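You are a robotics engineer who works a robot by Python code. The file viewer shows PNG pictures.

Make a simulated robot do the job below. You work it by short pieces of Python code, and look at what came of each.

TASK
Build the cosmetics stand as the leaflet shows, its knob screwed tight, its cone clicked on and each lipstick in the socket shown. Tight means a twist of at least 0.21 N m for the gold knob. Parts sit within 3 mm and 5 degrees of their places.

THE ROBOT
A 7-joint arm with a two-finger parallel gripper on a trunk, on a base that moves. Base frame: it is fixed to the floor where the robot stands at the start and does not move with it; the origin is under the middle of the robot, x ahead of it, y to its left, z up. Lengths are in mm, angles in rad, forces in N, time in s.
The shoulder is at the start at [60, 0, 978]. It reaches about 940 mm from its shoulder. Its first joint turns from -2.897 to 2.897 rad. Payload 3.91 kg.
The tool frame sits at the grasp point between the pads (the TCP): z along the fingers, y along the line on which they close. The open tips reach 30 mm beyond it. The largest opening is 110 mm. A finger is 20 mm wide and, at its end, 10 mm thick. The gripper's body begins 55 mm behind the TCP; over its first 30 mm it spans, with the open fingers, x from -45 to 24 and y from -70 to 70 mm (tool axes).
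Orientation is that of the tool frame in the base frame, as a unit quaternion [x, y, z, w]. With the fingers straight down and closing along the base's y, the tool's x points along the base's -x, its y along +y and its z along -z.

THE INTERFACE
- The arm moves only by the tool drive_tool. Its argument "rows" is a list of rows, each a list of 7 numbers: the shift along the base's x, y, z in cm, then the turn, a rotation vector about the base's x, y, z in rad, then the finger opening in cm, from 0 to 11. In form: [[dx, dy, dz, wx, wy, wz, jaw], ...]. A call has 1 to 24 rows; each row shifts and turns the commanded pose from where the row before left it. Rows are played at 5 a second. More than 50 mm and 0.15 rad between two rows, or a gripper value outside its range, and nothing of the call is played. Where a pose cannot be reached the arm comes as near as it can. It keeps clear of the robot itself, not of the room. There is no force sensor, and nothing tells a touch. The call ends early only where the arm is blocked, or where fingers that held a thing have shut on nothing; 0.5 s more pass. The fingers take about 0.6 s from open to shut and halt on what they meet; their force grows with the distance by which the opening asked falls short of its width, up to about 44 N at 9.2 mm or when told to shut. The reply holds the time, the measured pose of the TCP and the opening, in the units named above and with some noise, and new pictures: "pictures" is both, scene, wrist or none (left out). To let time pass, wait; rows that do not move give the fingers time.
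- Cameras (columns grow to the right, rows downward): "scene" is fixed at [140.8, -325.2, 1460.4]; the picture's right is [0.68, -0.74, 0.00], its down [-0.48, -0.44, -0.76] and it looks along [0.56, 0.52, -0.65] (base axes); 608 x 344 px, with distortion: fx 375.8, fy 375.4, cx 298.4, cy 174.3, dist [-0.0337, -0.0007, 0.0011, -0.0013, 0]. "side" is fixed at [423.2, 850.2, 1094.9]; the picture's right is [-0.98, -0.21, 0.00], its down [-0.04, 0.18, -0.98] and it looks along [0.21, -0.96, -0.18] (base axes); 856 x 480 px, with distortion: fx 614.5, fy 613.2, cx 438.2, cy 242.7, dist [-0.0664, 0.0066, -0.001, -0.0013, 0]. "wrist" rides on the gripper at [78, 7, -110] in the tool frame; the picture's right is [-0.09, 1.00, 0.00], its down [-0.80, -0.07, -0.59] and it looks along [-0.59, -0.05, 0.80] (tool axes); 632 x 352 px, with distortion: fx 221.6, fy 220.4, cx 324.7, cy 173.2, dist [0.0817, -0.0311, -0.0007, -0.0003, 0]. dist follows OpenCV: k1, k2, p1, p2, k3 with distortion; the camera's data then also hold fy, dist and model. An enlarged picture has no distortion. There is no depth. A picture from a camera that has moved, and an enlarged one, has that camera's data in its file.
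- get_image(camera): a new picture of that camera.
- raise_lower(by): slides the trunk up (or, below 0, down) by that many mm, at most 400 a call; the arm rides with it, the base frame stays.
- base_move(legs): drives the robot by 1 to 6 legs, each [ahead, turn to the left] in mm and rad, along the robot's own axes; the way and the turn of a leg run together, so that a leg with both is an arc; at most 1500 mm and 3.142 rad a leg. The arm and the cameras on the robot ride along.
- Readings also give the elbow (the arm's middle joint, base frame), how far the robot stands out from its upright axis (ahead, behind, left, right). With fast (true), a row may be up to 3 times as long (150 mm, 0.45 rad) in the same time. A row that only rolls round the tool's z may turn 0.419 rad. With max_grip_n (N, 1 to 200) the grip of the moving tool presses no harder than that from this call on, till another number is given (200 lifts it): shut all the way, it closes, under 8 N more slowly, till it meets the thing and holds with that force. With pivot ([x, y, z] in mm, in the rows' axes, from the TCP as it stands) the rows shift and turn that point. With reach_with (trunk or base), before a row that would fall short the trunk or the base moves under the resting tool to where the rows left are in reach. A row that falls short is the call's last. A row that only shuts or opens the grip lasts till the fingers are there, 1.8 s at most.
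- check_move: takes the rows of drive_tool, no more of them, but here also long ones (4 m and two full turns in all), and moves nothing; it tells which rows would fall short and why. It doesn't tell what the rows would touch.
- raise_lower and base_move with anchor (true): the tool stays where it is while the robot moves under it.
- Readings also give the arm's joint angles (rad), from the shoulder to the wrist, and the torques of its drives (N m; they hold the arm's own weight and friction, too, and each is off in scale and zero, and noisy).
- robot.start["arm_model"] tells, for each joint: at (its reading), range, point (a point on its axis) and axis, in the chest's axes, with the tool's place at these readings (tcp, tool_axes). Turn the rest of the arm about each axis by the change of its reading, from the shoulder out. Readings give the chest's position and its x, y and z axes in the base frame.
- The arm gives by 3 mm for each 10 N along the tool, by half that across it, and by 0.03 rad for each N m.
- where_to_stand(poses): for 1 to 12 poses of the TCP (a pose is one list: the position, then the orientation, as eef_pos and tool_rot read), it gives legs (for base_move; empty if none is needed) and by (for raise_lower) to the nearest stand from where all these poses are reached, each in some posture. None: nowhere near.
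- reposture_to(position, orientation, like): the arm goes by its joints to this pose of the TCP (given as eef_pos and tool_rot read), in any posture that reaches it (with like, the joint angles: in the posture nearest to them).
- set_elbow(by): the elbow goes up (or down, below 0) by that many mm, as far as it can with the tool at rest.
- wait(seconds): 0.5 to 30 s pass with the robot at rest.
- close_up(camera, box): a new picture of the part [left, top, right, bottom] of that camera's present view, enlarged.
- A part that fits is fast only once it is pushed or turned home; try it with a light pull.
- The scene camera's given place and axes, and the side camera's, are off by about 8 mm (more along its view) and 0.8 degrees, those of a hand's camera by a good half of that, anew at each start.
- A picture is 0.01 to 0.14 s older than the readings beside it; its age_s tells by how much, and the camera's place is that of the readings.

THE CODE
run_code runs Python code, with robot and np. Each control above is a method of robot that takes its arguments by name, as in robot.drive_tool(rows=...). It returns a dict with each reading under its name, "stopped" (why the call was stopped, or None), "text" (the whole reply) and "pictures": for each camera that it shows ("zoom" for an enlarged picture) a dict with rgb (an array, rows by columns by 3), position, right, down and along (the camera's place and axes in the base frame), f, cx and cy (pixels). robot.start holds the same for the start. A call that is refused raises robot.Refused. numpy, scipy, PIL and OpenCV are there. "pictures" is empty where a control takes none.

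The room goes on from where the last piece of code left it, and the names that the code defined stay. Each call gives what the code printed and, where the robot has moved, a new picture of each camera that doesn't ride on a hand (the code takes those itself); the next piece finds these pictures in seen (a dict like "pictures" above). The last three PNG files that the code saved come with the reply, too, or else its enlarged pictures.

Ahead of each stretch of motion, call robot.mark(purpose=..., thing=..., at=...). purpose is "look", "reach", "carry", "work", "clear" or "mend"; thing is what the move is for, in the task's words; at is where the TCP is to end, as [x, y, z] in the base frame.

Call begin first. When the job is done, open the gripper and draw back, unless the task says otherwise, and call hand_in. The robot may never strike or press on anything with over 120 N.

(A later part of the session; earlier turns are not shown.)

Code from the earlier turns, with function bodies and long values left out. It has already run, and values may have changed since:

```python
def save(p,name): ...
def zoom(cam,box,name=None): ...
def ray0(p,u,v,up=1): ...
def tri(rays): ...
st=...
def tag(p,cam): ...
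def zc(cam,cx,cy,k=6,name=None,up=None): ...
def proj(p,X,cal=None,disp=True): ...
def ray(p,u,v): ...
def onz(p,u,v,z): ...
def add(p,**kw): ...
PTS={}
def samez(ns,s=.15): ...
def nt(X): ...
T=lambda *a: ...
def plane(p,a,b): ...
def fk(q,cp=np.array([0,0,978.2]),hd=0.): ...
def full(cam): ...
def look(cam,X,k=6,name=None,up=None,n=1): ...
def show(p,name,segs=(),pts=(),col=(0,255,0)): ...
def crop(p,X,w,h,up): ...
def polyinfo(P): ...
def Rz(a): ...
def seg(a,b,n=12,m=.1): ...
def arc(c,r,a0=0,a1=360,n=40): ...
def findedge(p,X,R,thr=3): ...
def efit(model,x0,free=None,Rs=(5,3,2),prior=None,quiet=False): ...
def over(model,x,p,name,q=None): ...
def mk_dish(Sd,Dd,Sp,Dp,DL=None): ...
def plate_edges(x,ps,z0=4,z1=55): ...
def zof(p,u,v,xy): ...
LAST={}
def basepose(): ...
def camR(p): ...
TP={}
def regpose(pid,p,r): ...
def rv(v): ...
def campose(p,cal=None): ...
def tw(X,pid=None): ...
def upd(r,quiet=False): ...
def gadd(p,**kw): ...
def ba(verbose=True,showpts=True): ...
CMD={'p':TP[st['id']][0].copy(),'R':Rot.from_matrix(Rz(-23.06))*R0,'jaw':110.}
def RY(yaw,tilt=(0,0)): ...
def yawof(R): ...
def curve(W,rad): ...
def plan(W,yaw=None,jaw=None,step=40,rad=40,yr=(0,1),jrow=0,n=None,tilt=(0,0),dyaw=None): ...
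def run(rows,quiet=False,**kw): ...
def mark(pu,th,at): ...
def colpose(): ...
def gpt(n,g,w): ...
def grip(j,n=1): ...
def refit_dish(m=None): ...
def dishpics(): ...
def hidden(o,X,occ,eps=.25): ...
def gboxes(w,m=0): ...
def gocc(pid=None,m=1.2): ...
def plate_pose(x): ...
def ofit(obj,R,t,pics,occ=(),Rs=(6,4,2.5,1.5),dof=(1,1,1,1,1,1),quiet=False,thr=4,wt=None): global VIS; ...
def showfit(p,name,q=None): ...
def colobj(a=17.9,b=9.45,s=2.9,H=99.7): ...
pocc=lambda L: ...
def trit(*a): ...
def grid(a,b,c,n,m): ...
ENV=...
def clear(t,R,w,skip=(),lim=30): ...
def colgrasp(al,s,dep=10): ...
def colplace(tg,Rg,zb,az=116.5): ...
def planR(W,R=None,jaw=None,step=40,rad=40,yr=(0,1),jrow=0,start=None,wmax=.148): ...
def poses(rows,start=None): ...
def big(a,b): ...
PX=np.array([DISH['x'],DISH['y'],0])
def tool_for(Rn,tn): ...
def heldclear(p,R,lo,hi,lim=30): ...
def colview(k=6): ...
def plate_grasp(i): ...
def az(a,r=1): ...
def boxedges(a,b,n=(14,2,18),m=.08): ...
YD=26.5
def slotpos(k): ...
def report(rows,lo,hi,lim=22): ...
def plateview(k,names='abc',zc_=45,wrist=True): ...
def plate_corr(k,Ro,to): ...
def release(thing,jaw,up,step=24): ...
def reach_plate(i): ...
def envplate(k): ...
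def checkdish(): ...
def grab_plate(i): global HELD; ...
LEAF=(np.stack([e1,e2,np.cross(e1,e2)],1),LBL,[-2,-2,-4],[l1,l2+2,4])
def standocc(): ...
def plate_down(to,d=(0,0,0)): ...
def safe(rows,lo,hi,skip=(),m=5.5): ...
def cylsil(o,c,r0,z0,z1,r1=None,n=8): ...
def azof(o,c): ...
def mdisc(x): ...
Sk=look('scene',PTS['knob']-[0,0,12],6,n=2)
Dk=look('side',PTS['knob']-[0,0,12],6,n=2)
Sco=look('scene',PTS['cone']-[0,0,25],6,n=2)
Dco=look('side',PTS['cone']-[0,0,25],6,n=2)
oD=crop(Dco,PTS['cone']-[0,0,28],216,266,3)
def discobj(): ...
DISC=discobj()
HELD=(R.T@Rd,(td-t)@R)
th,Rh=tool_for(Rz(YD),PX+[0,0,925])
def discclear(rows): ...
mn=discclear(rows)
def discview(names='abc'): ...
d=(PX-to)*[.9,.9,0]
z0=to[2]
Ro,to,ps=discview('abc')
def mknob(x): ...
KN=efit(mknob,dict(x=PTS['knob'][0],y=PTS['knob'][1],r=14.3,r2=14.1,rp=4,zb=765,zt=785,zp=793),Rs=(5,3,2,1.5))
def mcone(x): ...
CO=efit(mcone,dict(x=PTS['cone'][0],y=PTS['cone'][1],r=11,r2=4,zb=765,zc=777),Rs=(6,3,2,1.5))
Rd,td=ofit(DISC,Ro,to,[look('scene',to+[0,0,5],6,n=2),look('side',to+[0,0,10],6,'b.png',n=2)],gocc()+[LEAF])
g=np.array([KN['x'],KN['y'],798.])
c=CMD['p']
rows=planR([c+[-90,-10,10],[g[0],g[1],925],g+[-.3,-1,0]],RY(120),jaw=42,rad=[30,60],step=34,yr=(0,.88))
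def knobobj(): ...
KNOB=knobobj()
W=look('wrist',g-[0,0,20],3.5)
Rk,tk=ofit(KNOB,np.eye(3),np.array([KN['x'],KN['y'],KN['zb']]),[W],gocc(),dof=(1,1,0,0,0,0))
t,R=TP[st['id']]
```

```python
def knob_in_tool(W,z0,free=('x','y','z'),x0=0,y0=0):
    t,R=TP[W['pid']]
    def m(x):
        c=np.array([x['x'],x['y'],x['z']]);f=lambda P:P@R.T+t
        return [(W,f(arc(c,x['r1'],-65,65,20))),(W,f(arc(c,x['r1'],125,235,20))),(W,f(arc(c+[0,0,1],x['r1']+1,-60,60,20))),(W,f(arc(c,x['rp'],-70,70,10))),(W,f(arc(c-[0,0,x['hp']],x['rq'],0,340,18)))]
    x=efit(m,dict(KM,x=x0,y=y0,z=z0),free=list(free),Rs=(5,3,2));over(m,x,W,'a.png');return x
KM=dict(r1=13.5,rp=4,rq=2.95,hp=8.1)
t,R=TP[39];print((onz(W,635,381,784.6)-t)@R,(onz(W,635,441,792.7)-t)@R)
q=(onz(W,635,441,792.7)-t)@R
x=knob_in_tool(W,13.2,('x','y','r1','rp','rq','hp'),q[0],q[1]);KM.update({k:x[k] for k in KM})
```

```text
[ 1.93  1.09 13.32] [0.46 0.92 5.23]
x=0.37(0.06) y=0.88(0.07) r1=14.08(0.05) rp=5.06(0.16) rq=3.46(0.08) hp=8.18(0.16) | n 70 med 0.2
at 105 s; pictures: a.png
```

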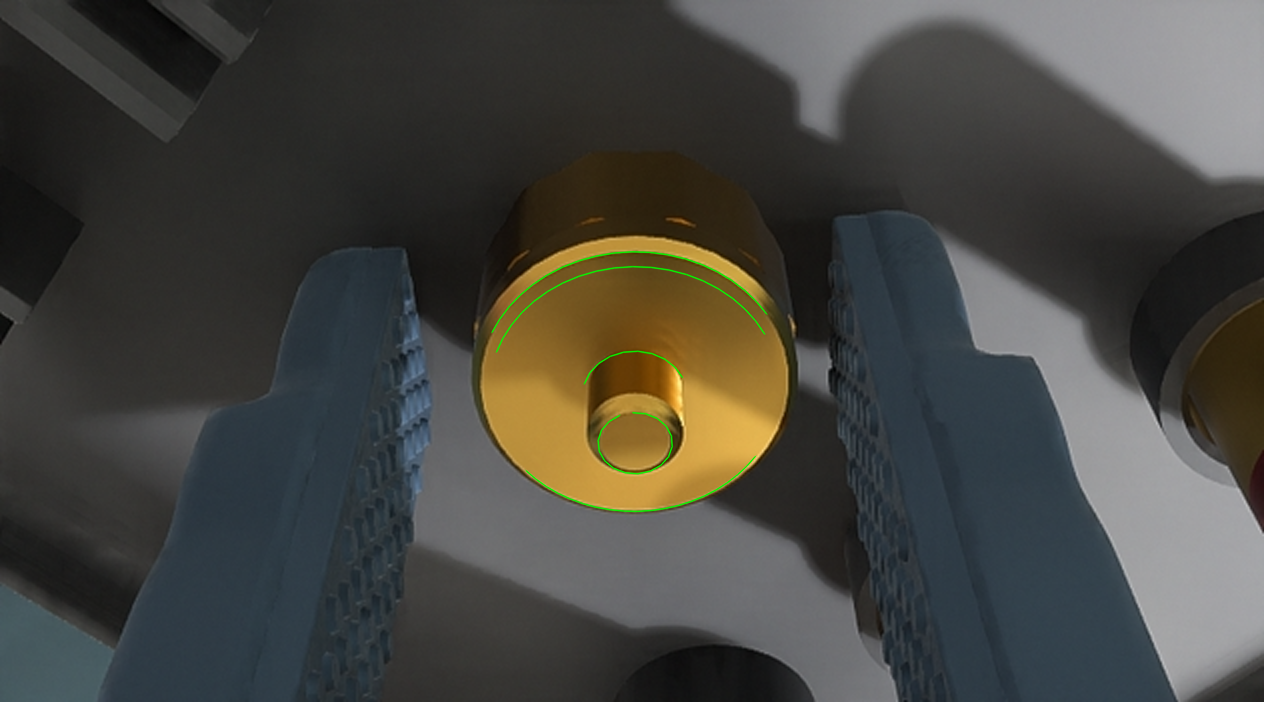

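```python
d=R@[.7,.8,0]
run([[float(d[0]/10),float(d[1]/10),0,0,0,0,4.2]]+grip(0))
assert 27<st['w']<31
t,R=TP[st['id']];HELD=(R.T,np.array([0,0,t[2]-764.6]));print(HELD[1])
c=CMD['p'];th=PX+[0,0,924+HELD[1][2]];o=np.array([-.6,-1.2,0])
rows=planR([[c[0],c[1],915],[820,150,th[2]+18],th+o+[0,0,18],th+o],RY(157),rad=[70,60,18],yr=(.25,.9),step=36)+grip(0)
safe(rows,[-15,-15,0],[15,15,28],m=4)
mark('carry','gold knob',th-[0,0,12]);run(rows)
def knobview(names='abc',z=None):
    t,R=TP[st['id']];to=t+R@HELD[1] if z is None else PX+[0,0,z]
    ps=[look('scene',to+[0,0,5],6,n=2),look('side',to+[0,0,5],6,n=2),look('wrist',to+[0,0,15],3.5)]
    _,to=ofit(KNOB,np.eye(3),to,ps[:2],gocc(),dof=(1,1,1,0,0,0),Rs=(4,2.5,1.5));print('err',to-PX,'in tool',(to-t)@R)
    a=showfit(ps[0],None,crop(ps[0],to+[0,0,3],130,140,5));b=showfit(ps[1],None,crop(ps[1],to+[0,0,3],260,280,2.5));save(np.hstack([a,b]),names[0]+'.png')
    if len(names)>1: show(ps[2],names[1]+'.png')
    return to,ps
to,ps=knobview('ab')
```

```text
t 105.2 pos [567.3 112.8 797. ] yaw,ty,tx [119.59  -0.29   0.5 ] w 30.9 stop None
  q [0.447, 0.386, 0.377, 2.443, -0.38, 0.361, -2.227] tau [-0.49, -13.16, 1.26, -3.91, -0.09, -0.05, -0.01] elbow [412.9, 142.7, 1319.3] chest [232.1, 290.7, 978.1]
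  mean pose [566.97 112.68 797.75] [119.61  -0.2    0.43] id 40
  cmd [566.71 110.78 798.  ] 120.0 rows 2
[ 0.    0.   33.15]
19 {'g:orange': 28.4, 'g:teal': 18.6, 'g:red': 18.2, 'g:table': 10.8, 'h:teal': 25.5, 'g:post': 16.4, 'h:post': 4.6, 'g:wall': 21.1, 'g:disc': 28.2, 'h:disc': 28.6} every row is in reach
t 109.1 pos [913.8 159.  956.8] yaw,ty,tx [156.93  -0.27   0.18] w 30.9 stop None
  q [0.084, 0.841, 0.634, 1.098, -0.468, 1.335, -2.651] tau [0.37, -24.25, 4.13, -7.49, 0.09, -0.09, -0.07] elbow [565.0, 144.9, 1212.6] chest [232.1, 290.6, 978.1]
  mean pose [914.52 159.34 956.75] [156.9   -0.2    0.14] id 41
  cmd [913.72 159.48 957.15] 157.0 rows 19
t [914.49 159.5  923.66] ypr [ 0.  0. -0.] sd [0.14 0.19 0.23] n [21, 31] med 0.21
err [  0.17  -1.18 923.66] in tool [-0.17 -0.02 33.1 ]
at 109 s; pictures: scene, side, a.png, b.png
```

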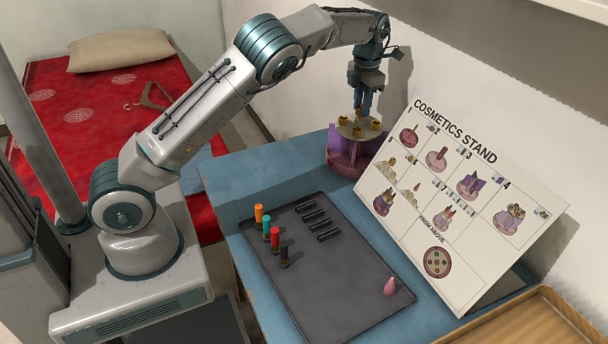

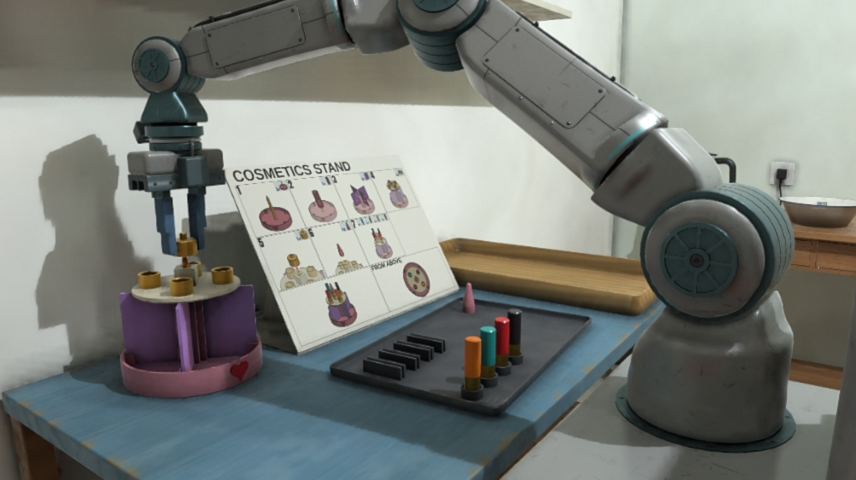

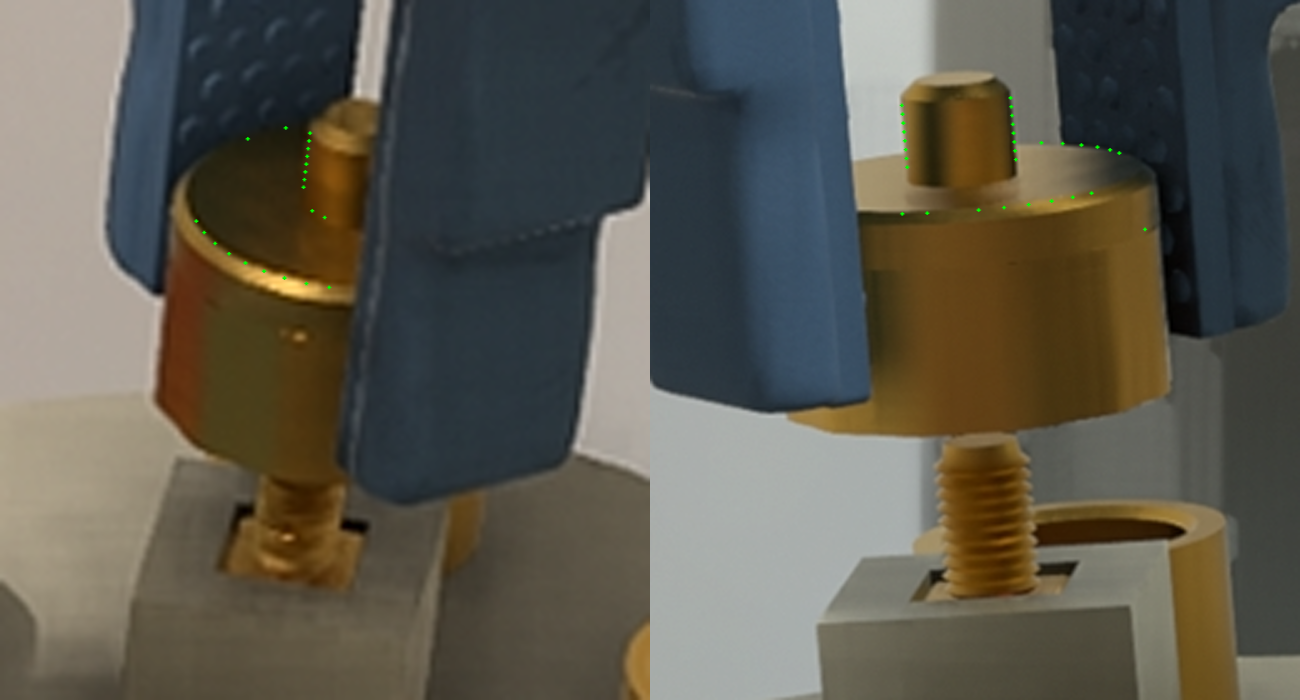

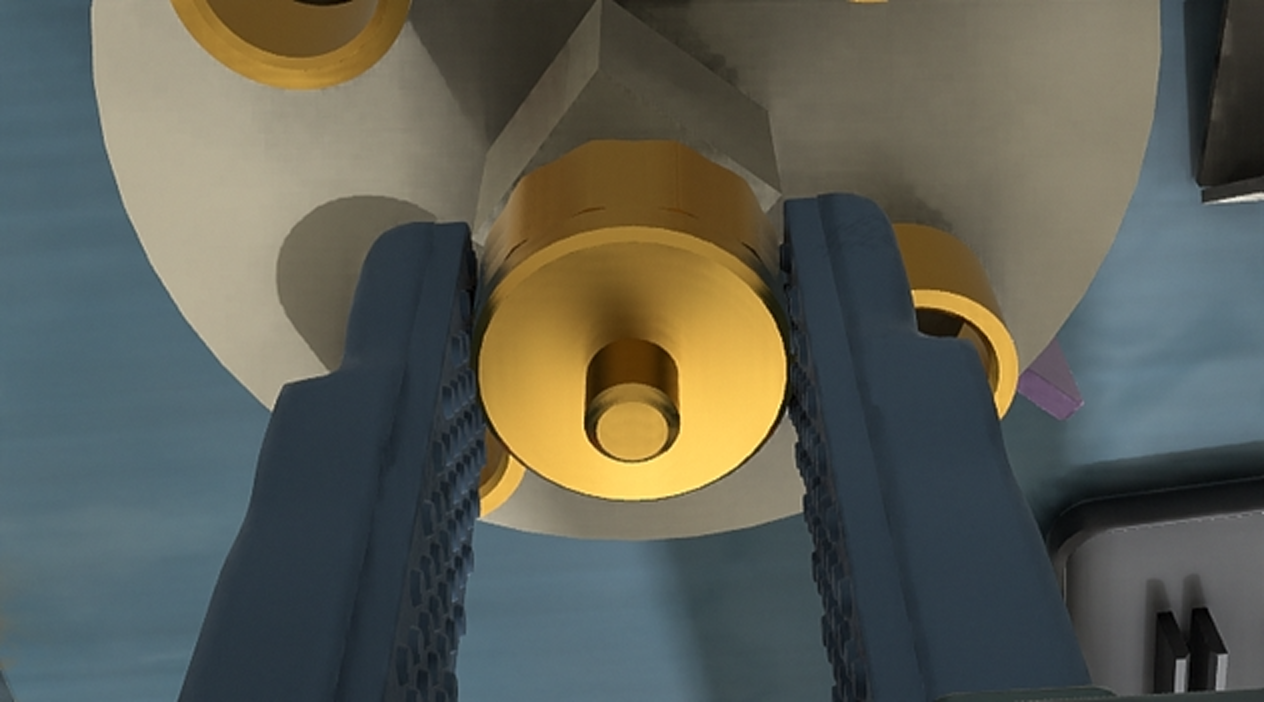

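```python
def knobfit(p,x0,free):
    def m(x):
        c=np.array([x['x'],x['y'],x['z']]);o=campose(p)[0];a=azof(o,c);H=x['H'];P=H+x['hp']
        E=cylsil(o,c[:2],x['rp'],c[2]+H,c[2]+P-1.2)+[arc(c+[0,0,P],x['rp']-1,a+125,a+235,8),arc(c+[0,0,H],x['rp'],a-55,a+55,8),arc(c,15.1,a-60,a+60,20)]
        oc=gocc(p['pid']);return [(p,e[~hidden(o,e,oc)]) if 0 else (p,e) for e in E]
    return efit(m,x0,free=free,Rs=(6,4,2)),m
KD,m=knobfit(ps[1],dict(x=to[0],y=to[1],z=922.4,H=20.3,hp=9,rp=4.5),['x','z','H','hp','rp']);over(m,KD,ps[1],'c.png',crop(ps[1],to+[0,0,8],300,240,3))
KN.update(zb=0,zt=KD['H'],zp=KD['H']+KD['hp'],r=15.2,r2=15,rp=4.5);KNOB=knobobj();HELD=(HELD[0],np.array([0,0,TP[st['id']][0][2]-KD['z']]))
to,ps=knobview('a');ZOFF=CMD['p'][2]-to[2];print('cmd z minus knob bottom',ZOFF)
d=(PX-to)*[1,1,0]
run(planR([CMD['p']+d+[0,0,-1],CMD['p']+d+[0,0,-8]],step=3,rad=1))
to,ps=knobview('a');print('lag',to[2]-(CMD['p'][2]-ZOFF))
```

```text
x=914.48(0.07) z=922.31(0.07) H=20.34(0.12) hp=7.94(0.19) rp=4.50(0.05) | n 55 med 0.13
t [914.02 160.22 922.49] ypr [ 0.  0. -0.] sd [0.12 0.16 0.08] n [33, 58] med 0.21
err [ -0.3   -0.46 922.49] in tool [-0.88 -0.49 34.27]
cmd z minus knob bottom 34.66604779967645
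t 110.4 pos [913.5 160.1 948.3] yaw,ty,tx [156.82  -0.27   0.18] w 30.9 stop None
  q [0.086, 0.843, 0.632, 1.117, -0.471, 1.314, -2.646] tau [0.22, -24.29, 3.97, -7.49, -0.02, 0.06, -0.11] elbow [567.1, 144.5, 1204.5] chest [232.2, 290.7, 978.1]
  mean pose [913.51 160.71 947.91] [156.82  -0.24   0.22] id 42
  cmd [914.01 159.94 949.15] 157.0 rows 4
t [913.31 160.93 914.54] ypr [ 0.  0. -0.] sd [0.15 0.21 0.1 ] n [32, 53] med 0.29
err [ -1.01   0.25 914.54] in tool [-0.34  0.05 33.37]
lag 0.05356247622955834
at 110 s; pictures: scene, side, c.png, a.png
```

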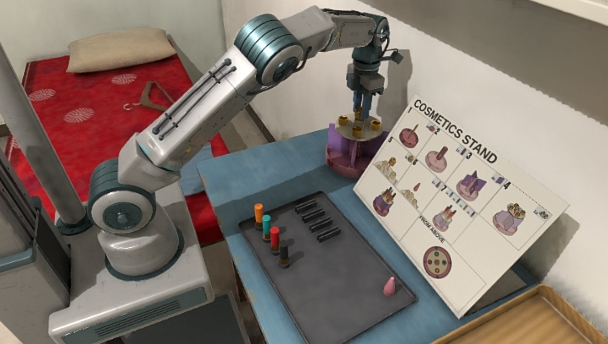

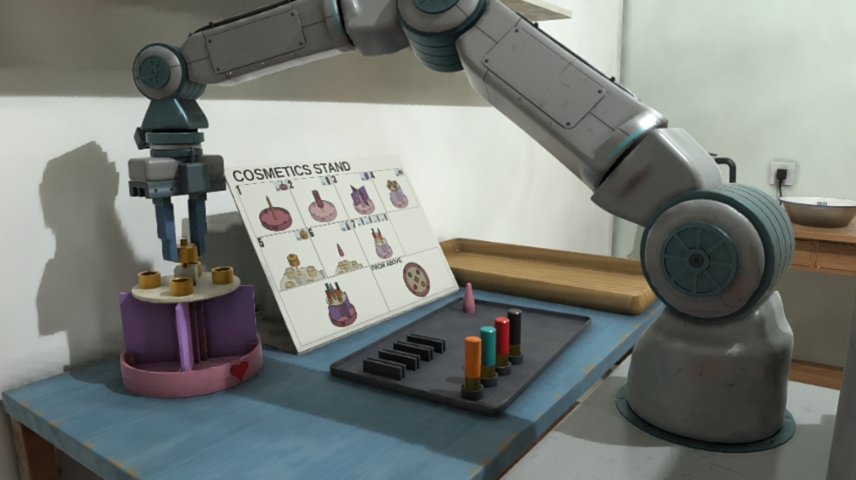

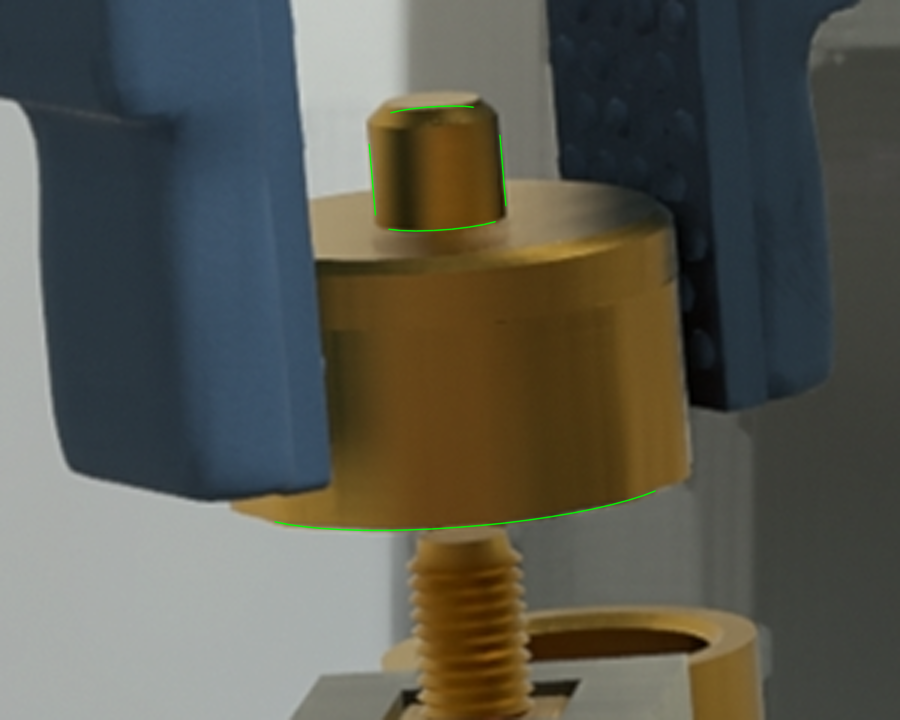

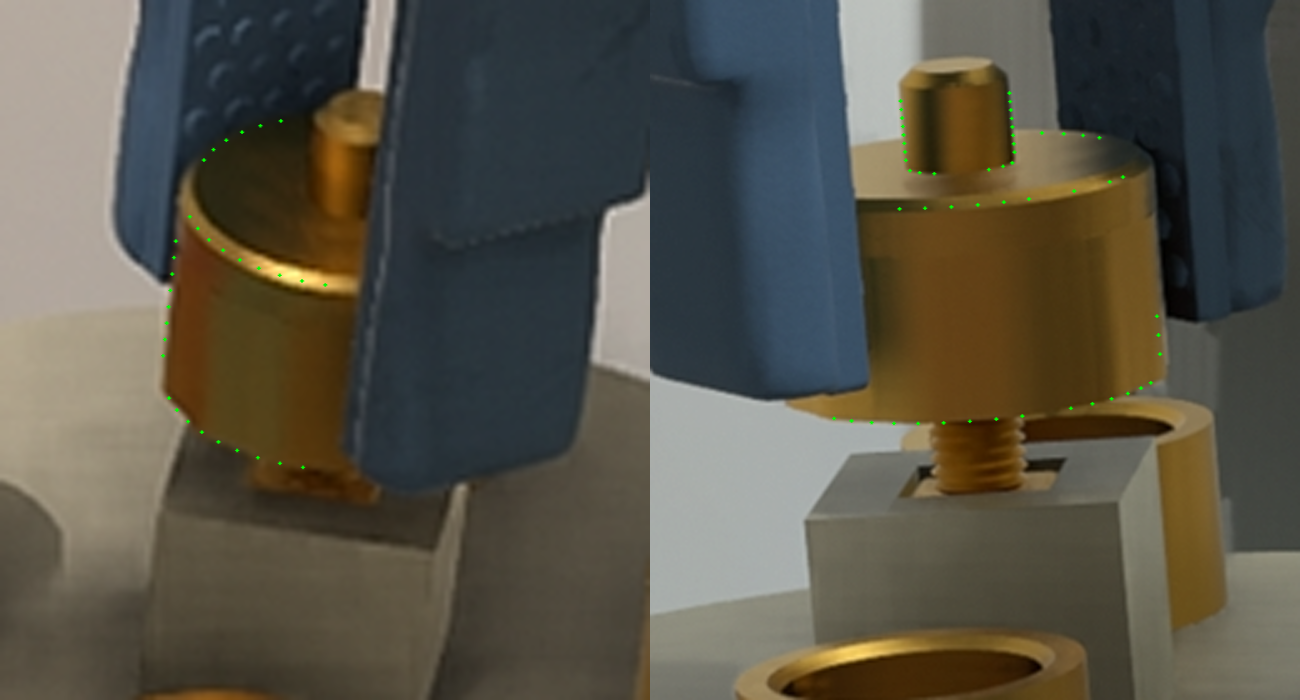

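```python
run(planR([CMD['p']+[.5,0,-5.5]],step=2.5))
to,ps=knobview('a');print('lag',to[2]-(CMD['p'][2]-ZOFF),'gap',to[2]-905.95);print(LAST['text'])
```

```text
t 111.2 pos [915.  160.8 942.1] yaw,ty,tx [156.93  -0.16   0.2 ] w 30.9 stop None
  q [0.086, 0.848, 0.63, 1.122, -0.473, 1.306, -2.642] tau [-0.31, -22.92, 3.42, -7.75, -0.1, 0.11, -0.01] elbow [566.0, 142.0, 1203.6] chest [232.1, 290.7, 978.1]
  mean pose [914.71 161.1  942.95] [156.86  -0.16   0.17] id 43
  cmd [914.51 159.94 943.65] 157.0 rows 3
t [914.24 160.58 909.29] ypr [ 0.  0. -0.] sd [0.13 0.16 0.11] n [19, 51] med 0.19
err [ -0.08  -0.1  909.29] in tool [-0.27  0.79 33.66]
lag 0.3008134424877653 gap 3.337832328015679
time: 111.2
eef_pos: [915.0, 160.8, 942.1]
tool_rot: [0.98, -0.2, 0.001, -0.002]
gripper_width: 30.9
joint angles: [0.086, 0.848, 0.63, 1.122, -0.473, 1.306, -2.642]
joint torques: [-0.31, -22.92, 3.42, -7.75, -0.1, 0.11, -0.01]
elbow: [566.0, 142.0, 1203.6]
joints allow a turn about the tool's z of: [6.283, -0.524]
trunk travel left (down, up): [-423.0, 187.0]
robot x, y, heading: [231.1, 286.5, -0.402]
stands out: [782.0, 259.0, 258.0, 258.0]
chest position: [232.1, 290.7, 978.1]
chest axes: [[0.9203, -0.3912, -0.0001], [0.3912, 0.9203, -0.0001], [0.0001, 0.0001, 1.0]]
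at 111 s; pictures: scene, side, a.png
```

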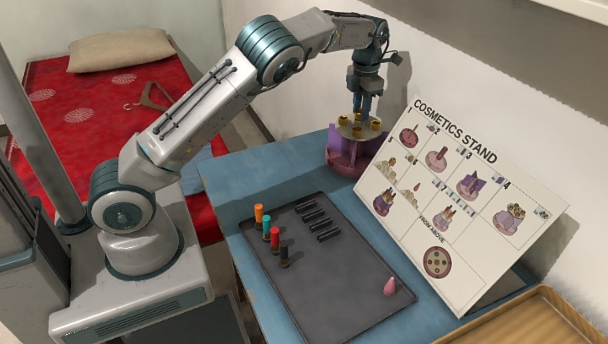

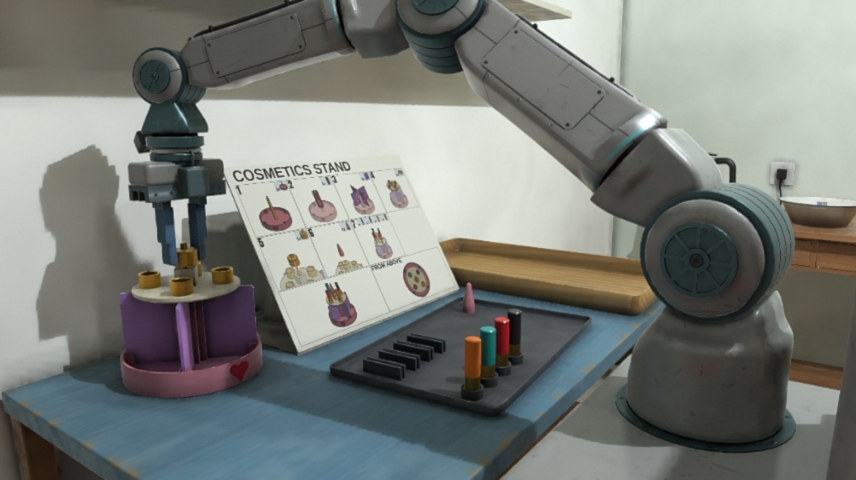

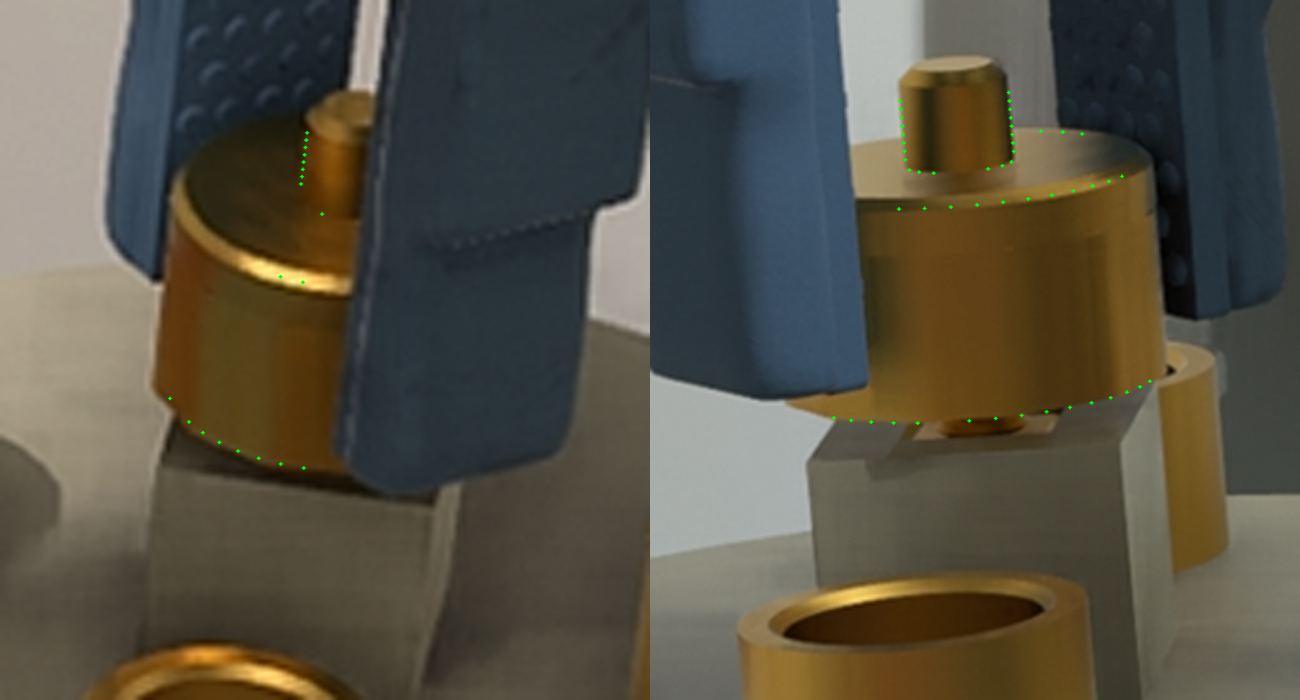

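```python
def turnrows(deg,step=.3,jaw=None):
    a=np.radians(deg);n=int(np.ceil(abs(a)/step))+1;w=np.ones(n)
    if n>2: w[0]=w[-1]=.5
    w=w/w.sum()*a;return [[0,0,0,0,0,float(x),(CMD['jaw'] if jaw is None else jaw)/10] for x in w]
mark('work','gold knob',PX+[0,0,939.5])
run([[0,0,-.2,0,0,0,0]])
to,ps=knobview('a');print('lag',to[2]-(CMD['p'][2]-ZOFF),'gap',to[2]-905.95)
rows=turnrows(-120);print(robot.check_move(rows=rows)['text'],[clear(p,R,31,lim=25) for p,R in poses(rows)])
run(rows)
to,ps=knobview('bc');print('lag',to[2]-(CMD['p'][2]-ZOFF),'gap',to[2]-905.95)
def disccheck(ps):
    global Rd,td
    Rd,td=ofit(DISC,Rd,td,ps[:2],gocc()+[LEAF,(np.eye(3),td,[-14,-14,29.5],[14,14,55])],Rs=(5,3,1.5))
disccheck(ps)
```

```text
t 111.6 pos [915.  160.8 942.1] yaw,ty,tx [156.82  -0.27   0.18] w 30.9 stop None
  q [0.084, 0.85, 0.63, 1.122, -0.473, 1.306, -2.642] tau [-0.32, -20.55, 3.11, -6.41, -0.09, 0.0, -0.07] elbow [566.9, 143.2, 1204.6] chest [231.9, 290.7, 978.2]
  mean pose [914.73 161.09 942.94] [156.81  -0.22   0.15] id 44
  cmd [914.51 159.94 941.65] 157.0 rows 1
t [914.25 160.57 909.27] ypr [ 0.  0. -0.] sd [0.13 0.17 0.11] n [20, 51] med 0.2
err [ -0.07  -0.11 909.27] in tool [-0.32  0.8  33.66]
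lag 2.2860445612537887 gap 3.3230634467817026
every row is in reach [{'post': ('tip-', 15.4), 'wall': ('cam', 19.8), 'disc': ('tip-', 12.9)}, {'post': ('tip+', 15.2), 'disc': ('tip+', 12.8)}, {'leaflet': ('cam', 21.5), 'post': ('tip+', 14.9), 'disc': ('tip-', 13.3)}, {'leaflet': ('cam', 24.4), 'post': ('tip+', 14.7), 'disc': ('tip-', 12.5)}, {'post': ('tip+', 14.5), 'disc': ('tip+', 13.4)}, {'post': ('tip+', 14.4), 'disc': ('tip-', 12.9)}, {'post': ('tip+', 14.4), 'disc': ('tip-', 12.3)}, {'post': ('tip+', 14.4), 'disc': ('tip-', 12.6)}]
t 113.6 pos [914.7 160.8 941.7] yaw,ty,tx [36.98 -0.18 -0.18] w 30.9 stop None
  q [-0.133, 0.782, 0.194, 1.121, -0.147, 1.25, -0.731] tau [-0.49, -21.72, 1.24, -8.04, -0.08, -1.06, -0.05] elbow [574.1, 197.1, 1222.6] chest [231.1, 291.2, 978.5]
  mean pose [914.12 160.85 942.8 ] [37.05 -0.14 -0.16] id 45
  cmd [914.51 159.94 941.65] 37.0 rows 8
t [913.48 160.32 908.98] ypr [ 0.  0. -0.] sd [0.12 0.12 0.14] n [52, 21] med 0.25
err [ -0.84  -0.36 908.98] in tool [ 0.83  0.09 33.82]
lag 1.9941107895832602 gap 3.031129675111174
t [913.82 160.85 876.83] ypr [26.63 -0.02 -0.08] sd [0.05 0.06 0.04 0.07 0.06 0.08] n [194, 192] med 0.16
at 114 s; pictures: scene, side, a.png, b.png, c.png
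```

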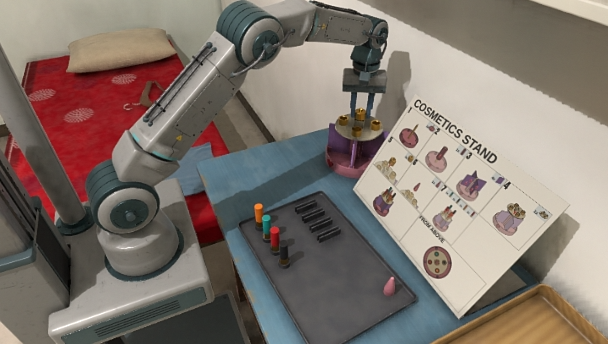

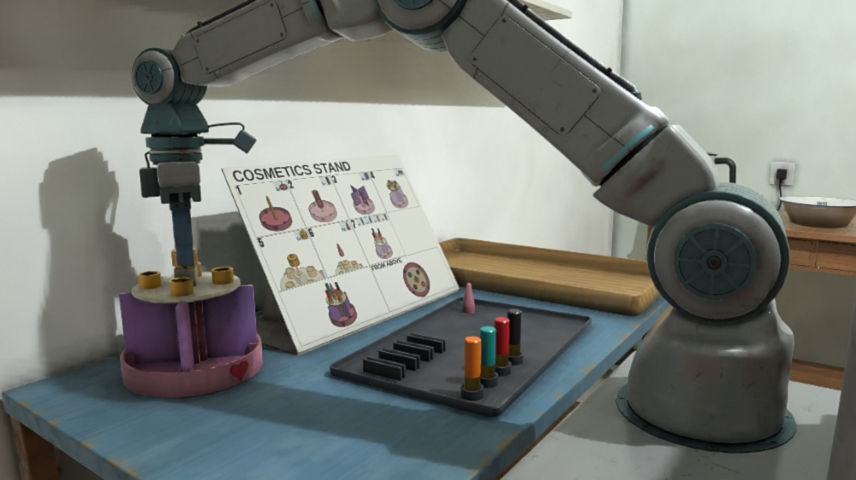

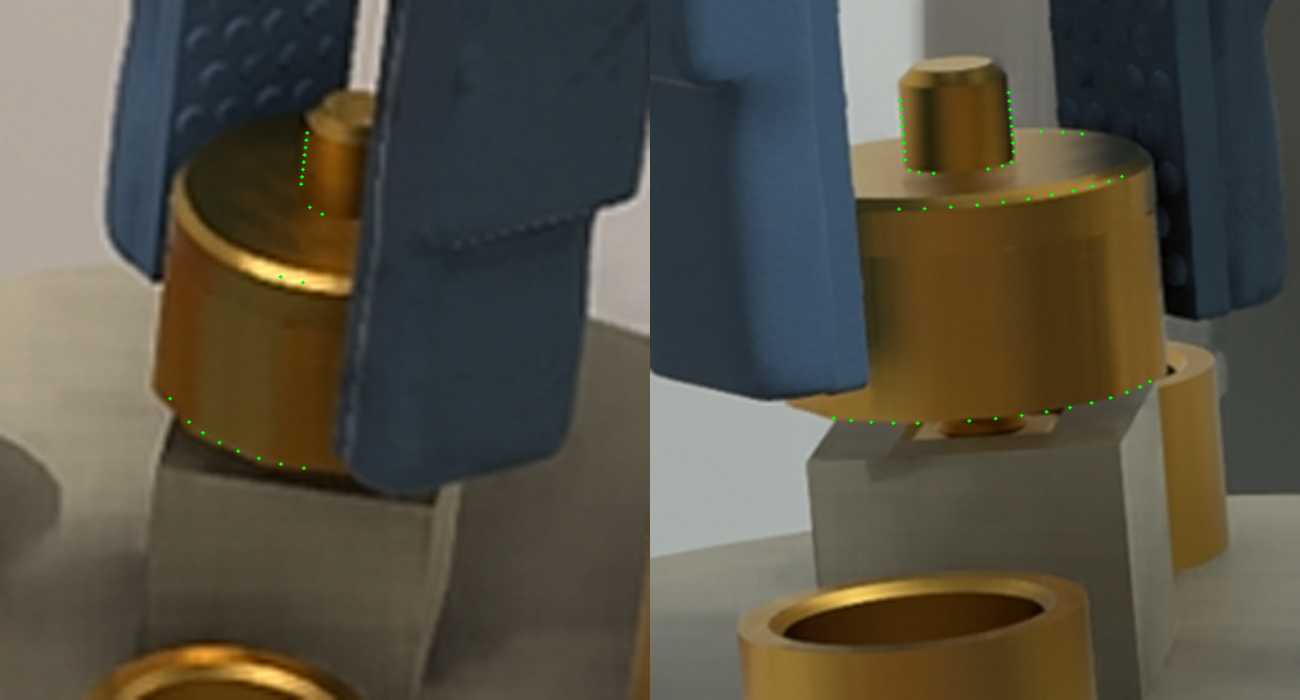

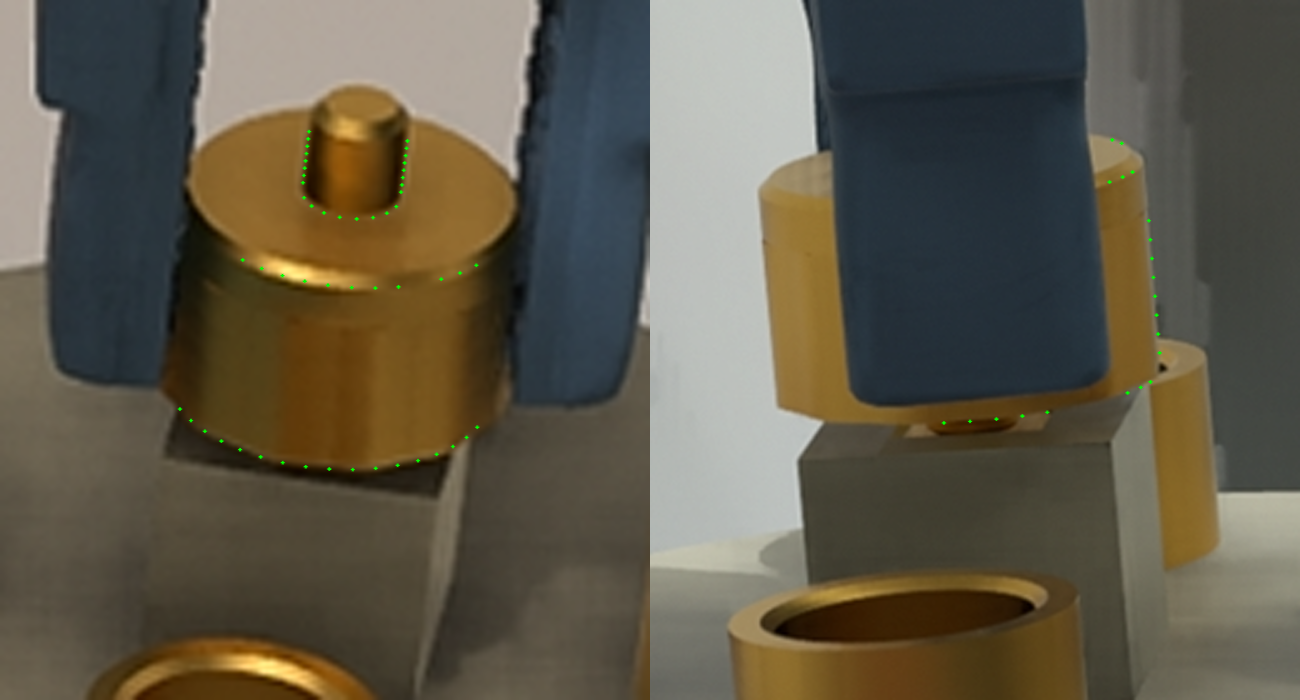

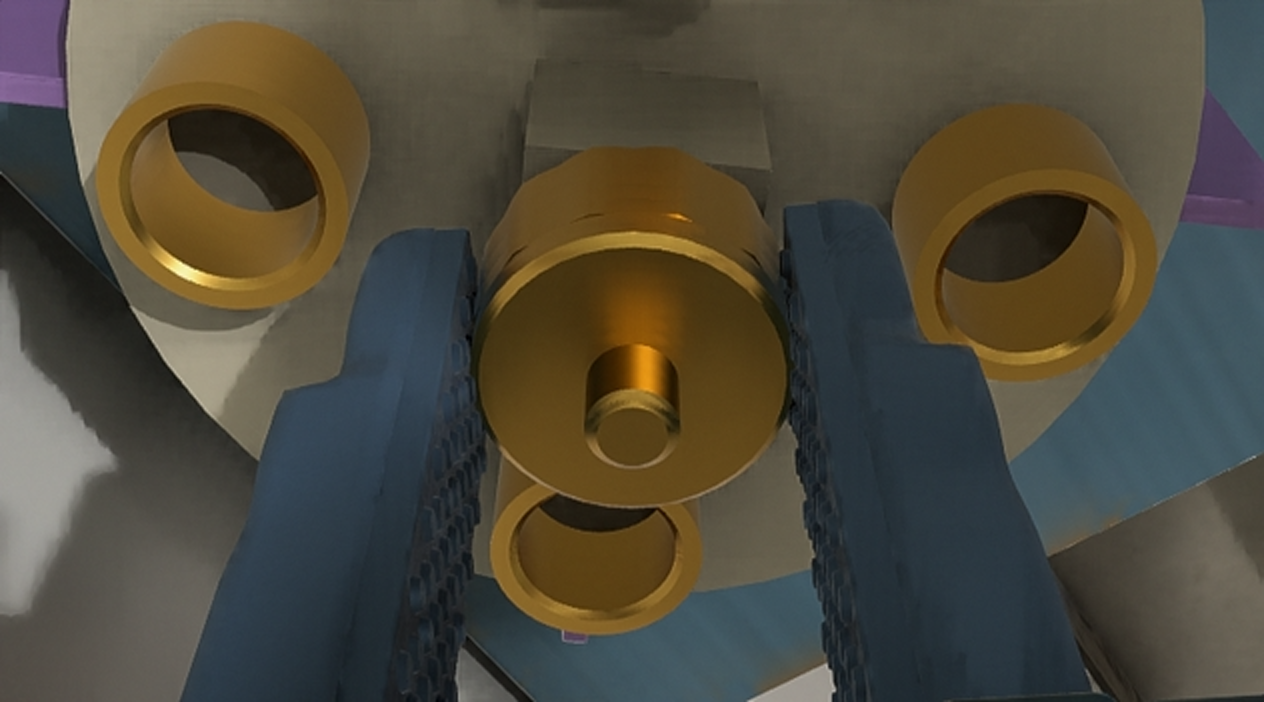

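```python
def turn(deg,step=.3,names='ab',**kw):
    rows=turnrows(deg,step);txt=robot.check_move(rows=rows)['text'];assert txt.startswith('every row'),txt
    run(rows,**kw);to,ps=knobview(names);print('lag',to[2]-(CMD['p'][2]-ZOFF),'gap',to[2]-905.95);disccheck(ps);return to,ps
to,ps=turn(-210)
```

```text
t 116.9 pos [913.7 161.  942.1] yaw,ty,tx [-173.35    0.02    0.34] w 30.9 stop None
  q [-0.515, 0.836, -0.557, 1.117, 0.426, 1.297, 2.618] tau [0.41, -22.45, -3.6, -8.26, 0.07, -0.49, 0.03] elbow [590.1, 281.1, 1210.2] chest [231.4, 291.3, 978.5]
  mean pose [913.61 161.19 941.9 ] [-173.36    0.02    0.3 ] id 46
  cmd [914.51 159.94 941.65] -173.0 rows 14
t [913.21 160.75 908.38] ypr [ 0.  0. -0.] sd [0.15 0.15 0.12] n [51, 34] med 0.35
err [ -1.11   0.07 908.38] in tool [-0.46  0.57 33.52]
lag 1.3975291674695427 gap 2.4345480529974566
t [913.82 160.88 876.85] ypr [26.57 -0.02 -0.1 ] sd [0.05 0.06 0.04 0.07 0.06 0.1 ] n [169, 194] med 0.17
at 117 s; pictures: scene, side, a.png, b.png
```

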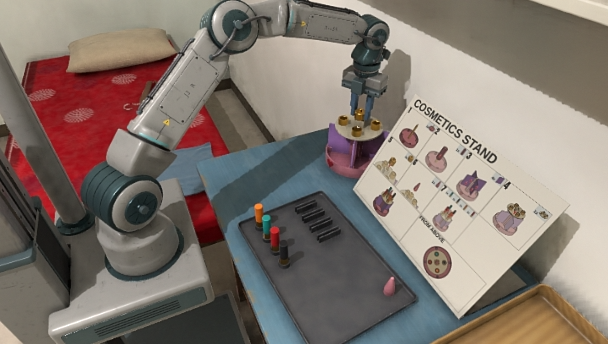

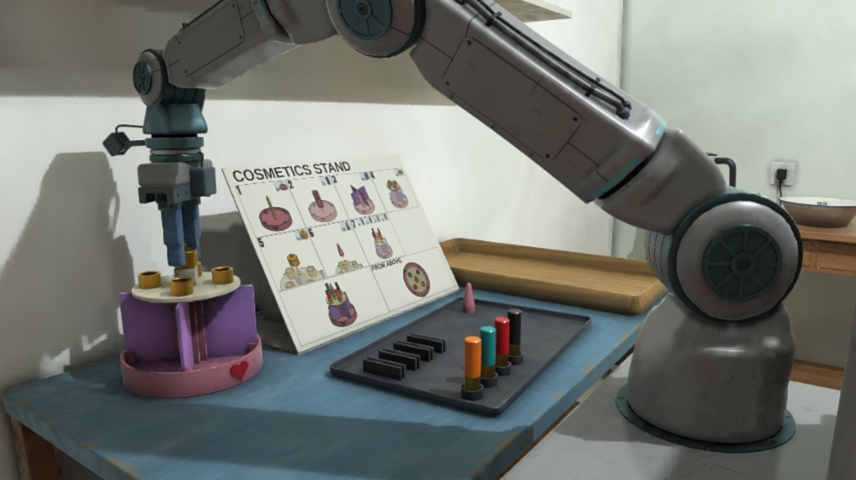

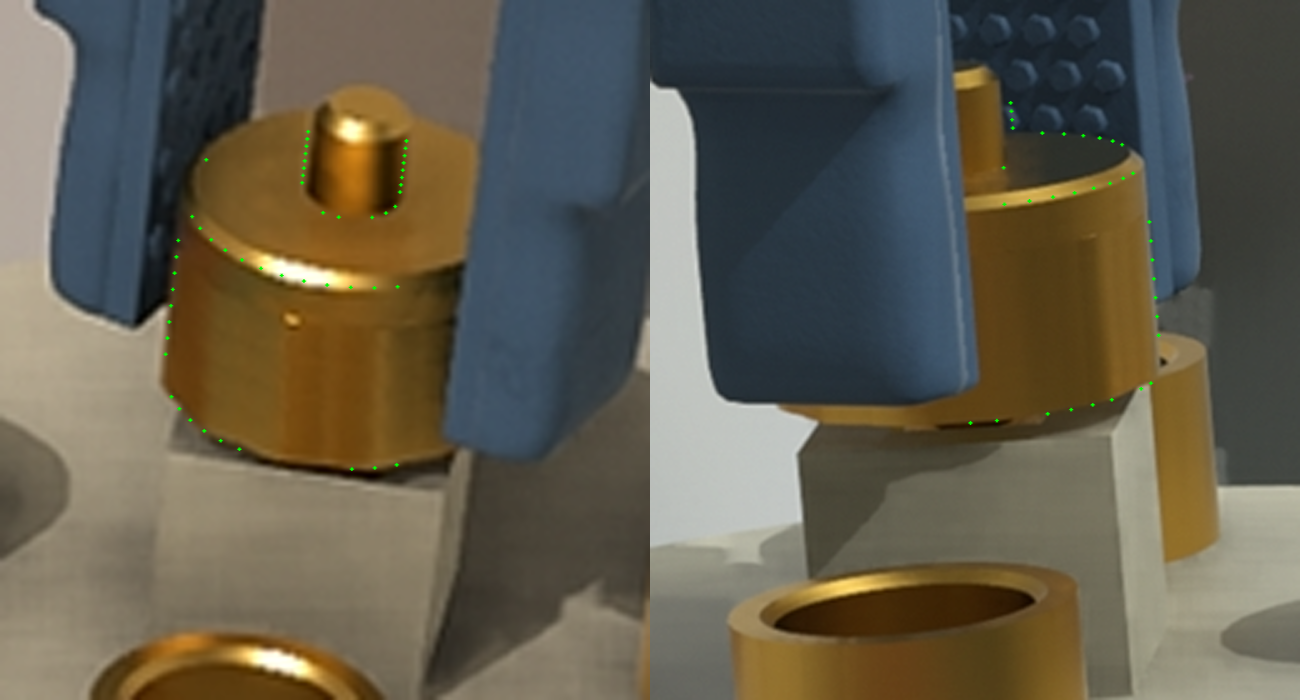

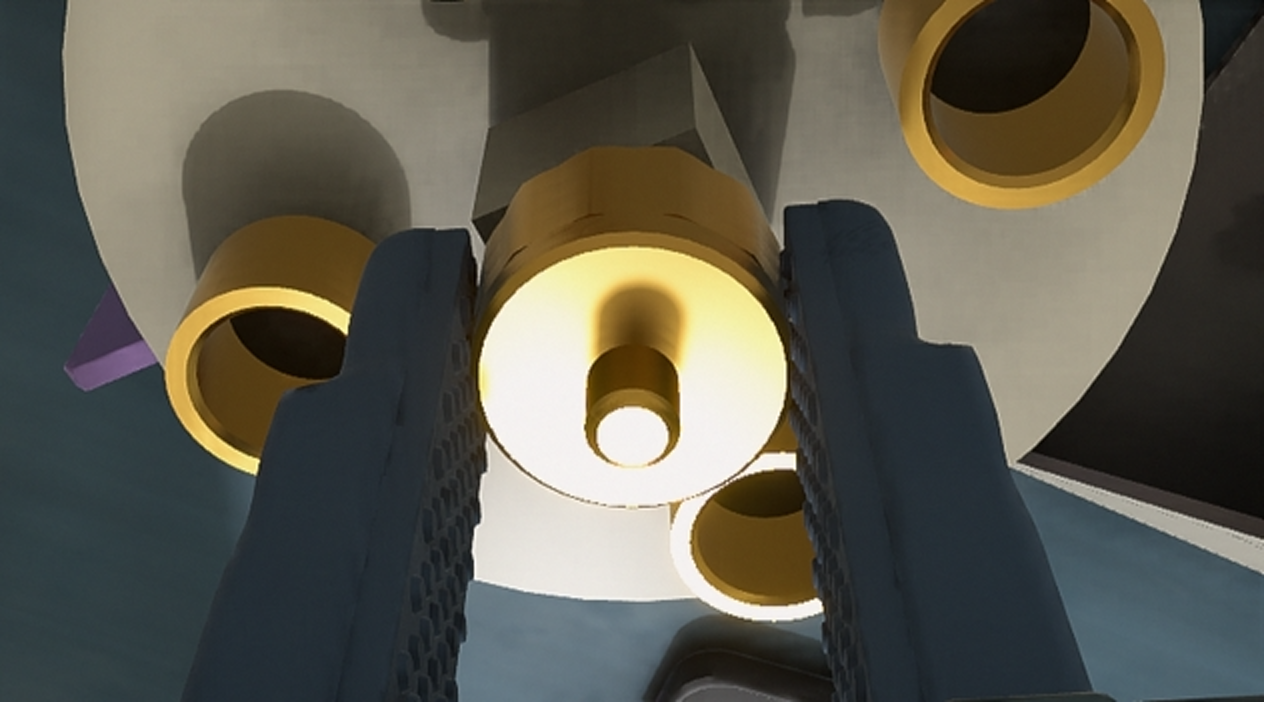

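```python
def stroke(back,fwd,shift=(0,0,0),down=1.2,names='ab',**kw):
    rows=grip(42)+turnrows(back,.41,42);rows[1][:3]=[float(x/10) for x in shift];rows[1][5]=min(rows[1][5],.145)
    rest=np.radians(back)-sum(q[5] for q in rows);rows[-1][5]+=float(rest)
    rows+=grip(0);txt=robot.check_move(rows=rows)['text'];assert txt.startswith('every row'),txt
    run(rows,**kw);global HELD,ZOFF
    to,ps=knobview(names,z=GAP[-1]+905.95);HELD=(HELD[0],np.array([0,0,TP[st['id']][0][2]-to[2]]));ZOFF=CMD['p'][2]-to[2];print('gap at regrip',to[2]-905.95)
    rows=[[0,0,-down/10,0,0,-.1,0]]+turnrows(-(fwd-np.degrees(.1)),.34);run(rows)
    to,ps=knobview(names);GAP.append(to[2]-905.95);print('lag',to[2]-(CMD['p'][2]-ZOFF),'gap',GAP[-1]);disccheck(ps);return to,ps
GAP=[2.43]
to,ps=stroke(330,330,(-.8,-.2,1.5),1.5)
```

```text
t 121.6 pos [914.5 160.7 941.5] yaw,ty,tx [157.04  -0.14   0.09] w 30.2 stop None
  q [0.089, 0.85, 0.639, 1.127, -0.483, 1.304, -2.641] tau [0.85, -23.88, 3.32, -8.43, -0.41, -0.36, 0.0] elbow [568.3, 137.4, 1204.9] chest [231.6, 291.3, 978.5]
  mean pose [913.63 160.88 942.17] [157.06  -0.1    0.06] id 47
  cmd [913.71 159.74 943.15] 157.0 rows 18
t [914.34 160.47 908.15] ypr [ 0.  0. -0.] sd [0.19 0.25 0.11] n [20, 56] med 0.31
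err [  0.02  -0.21 908.15] in tool [ 0.77  0.15 34.02]
gap at regrip 2.2048573930784414
t 125.8 pos [914.7 160.5 939.5] yaw,ty,tx [-173.12    0.01    0.11] w 30.2 stop None
  q [-0.517, 0.831, -0.553, 1.127, 0.417, 1.288, 2.618] tau [-0.11, -23.36, -3.07, -8.3, 0.1, -0.08, -0.03] elbow [586.2, 282.7, 1208.2] chest [232.3, 291.3, 978.2]
  mean pose [914.31 160.95 940.07] [-173.07   -0.02    0.04] id 48
  cmd [913.71 159.74 941.65] -173.0 rows 19
t [913.79 161.26 906.87] ypr [ 0.  0. -0.] sd [0.15 0.15 0.14] n [52, 26] med 0.5
err [ -0.53   0.58 906.87] in tool [-0.49 -0.35 33.2 ]
lag 0.21526744372829398 gap 0.9201248368067354
t [913.9  160.78 876.78] ypr [26.56 -0.03 -0.11] sd [0.05 0.06 0.04 0.08 0.06 0.1 ] n [187, 202] med 0.2
at 126 s; pictures: scene, side, a.png, b.png
```

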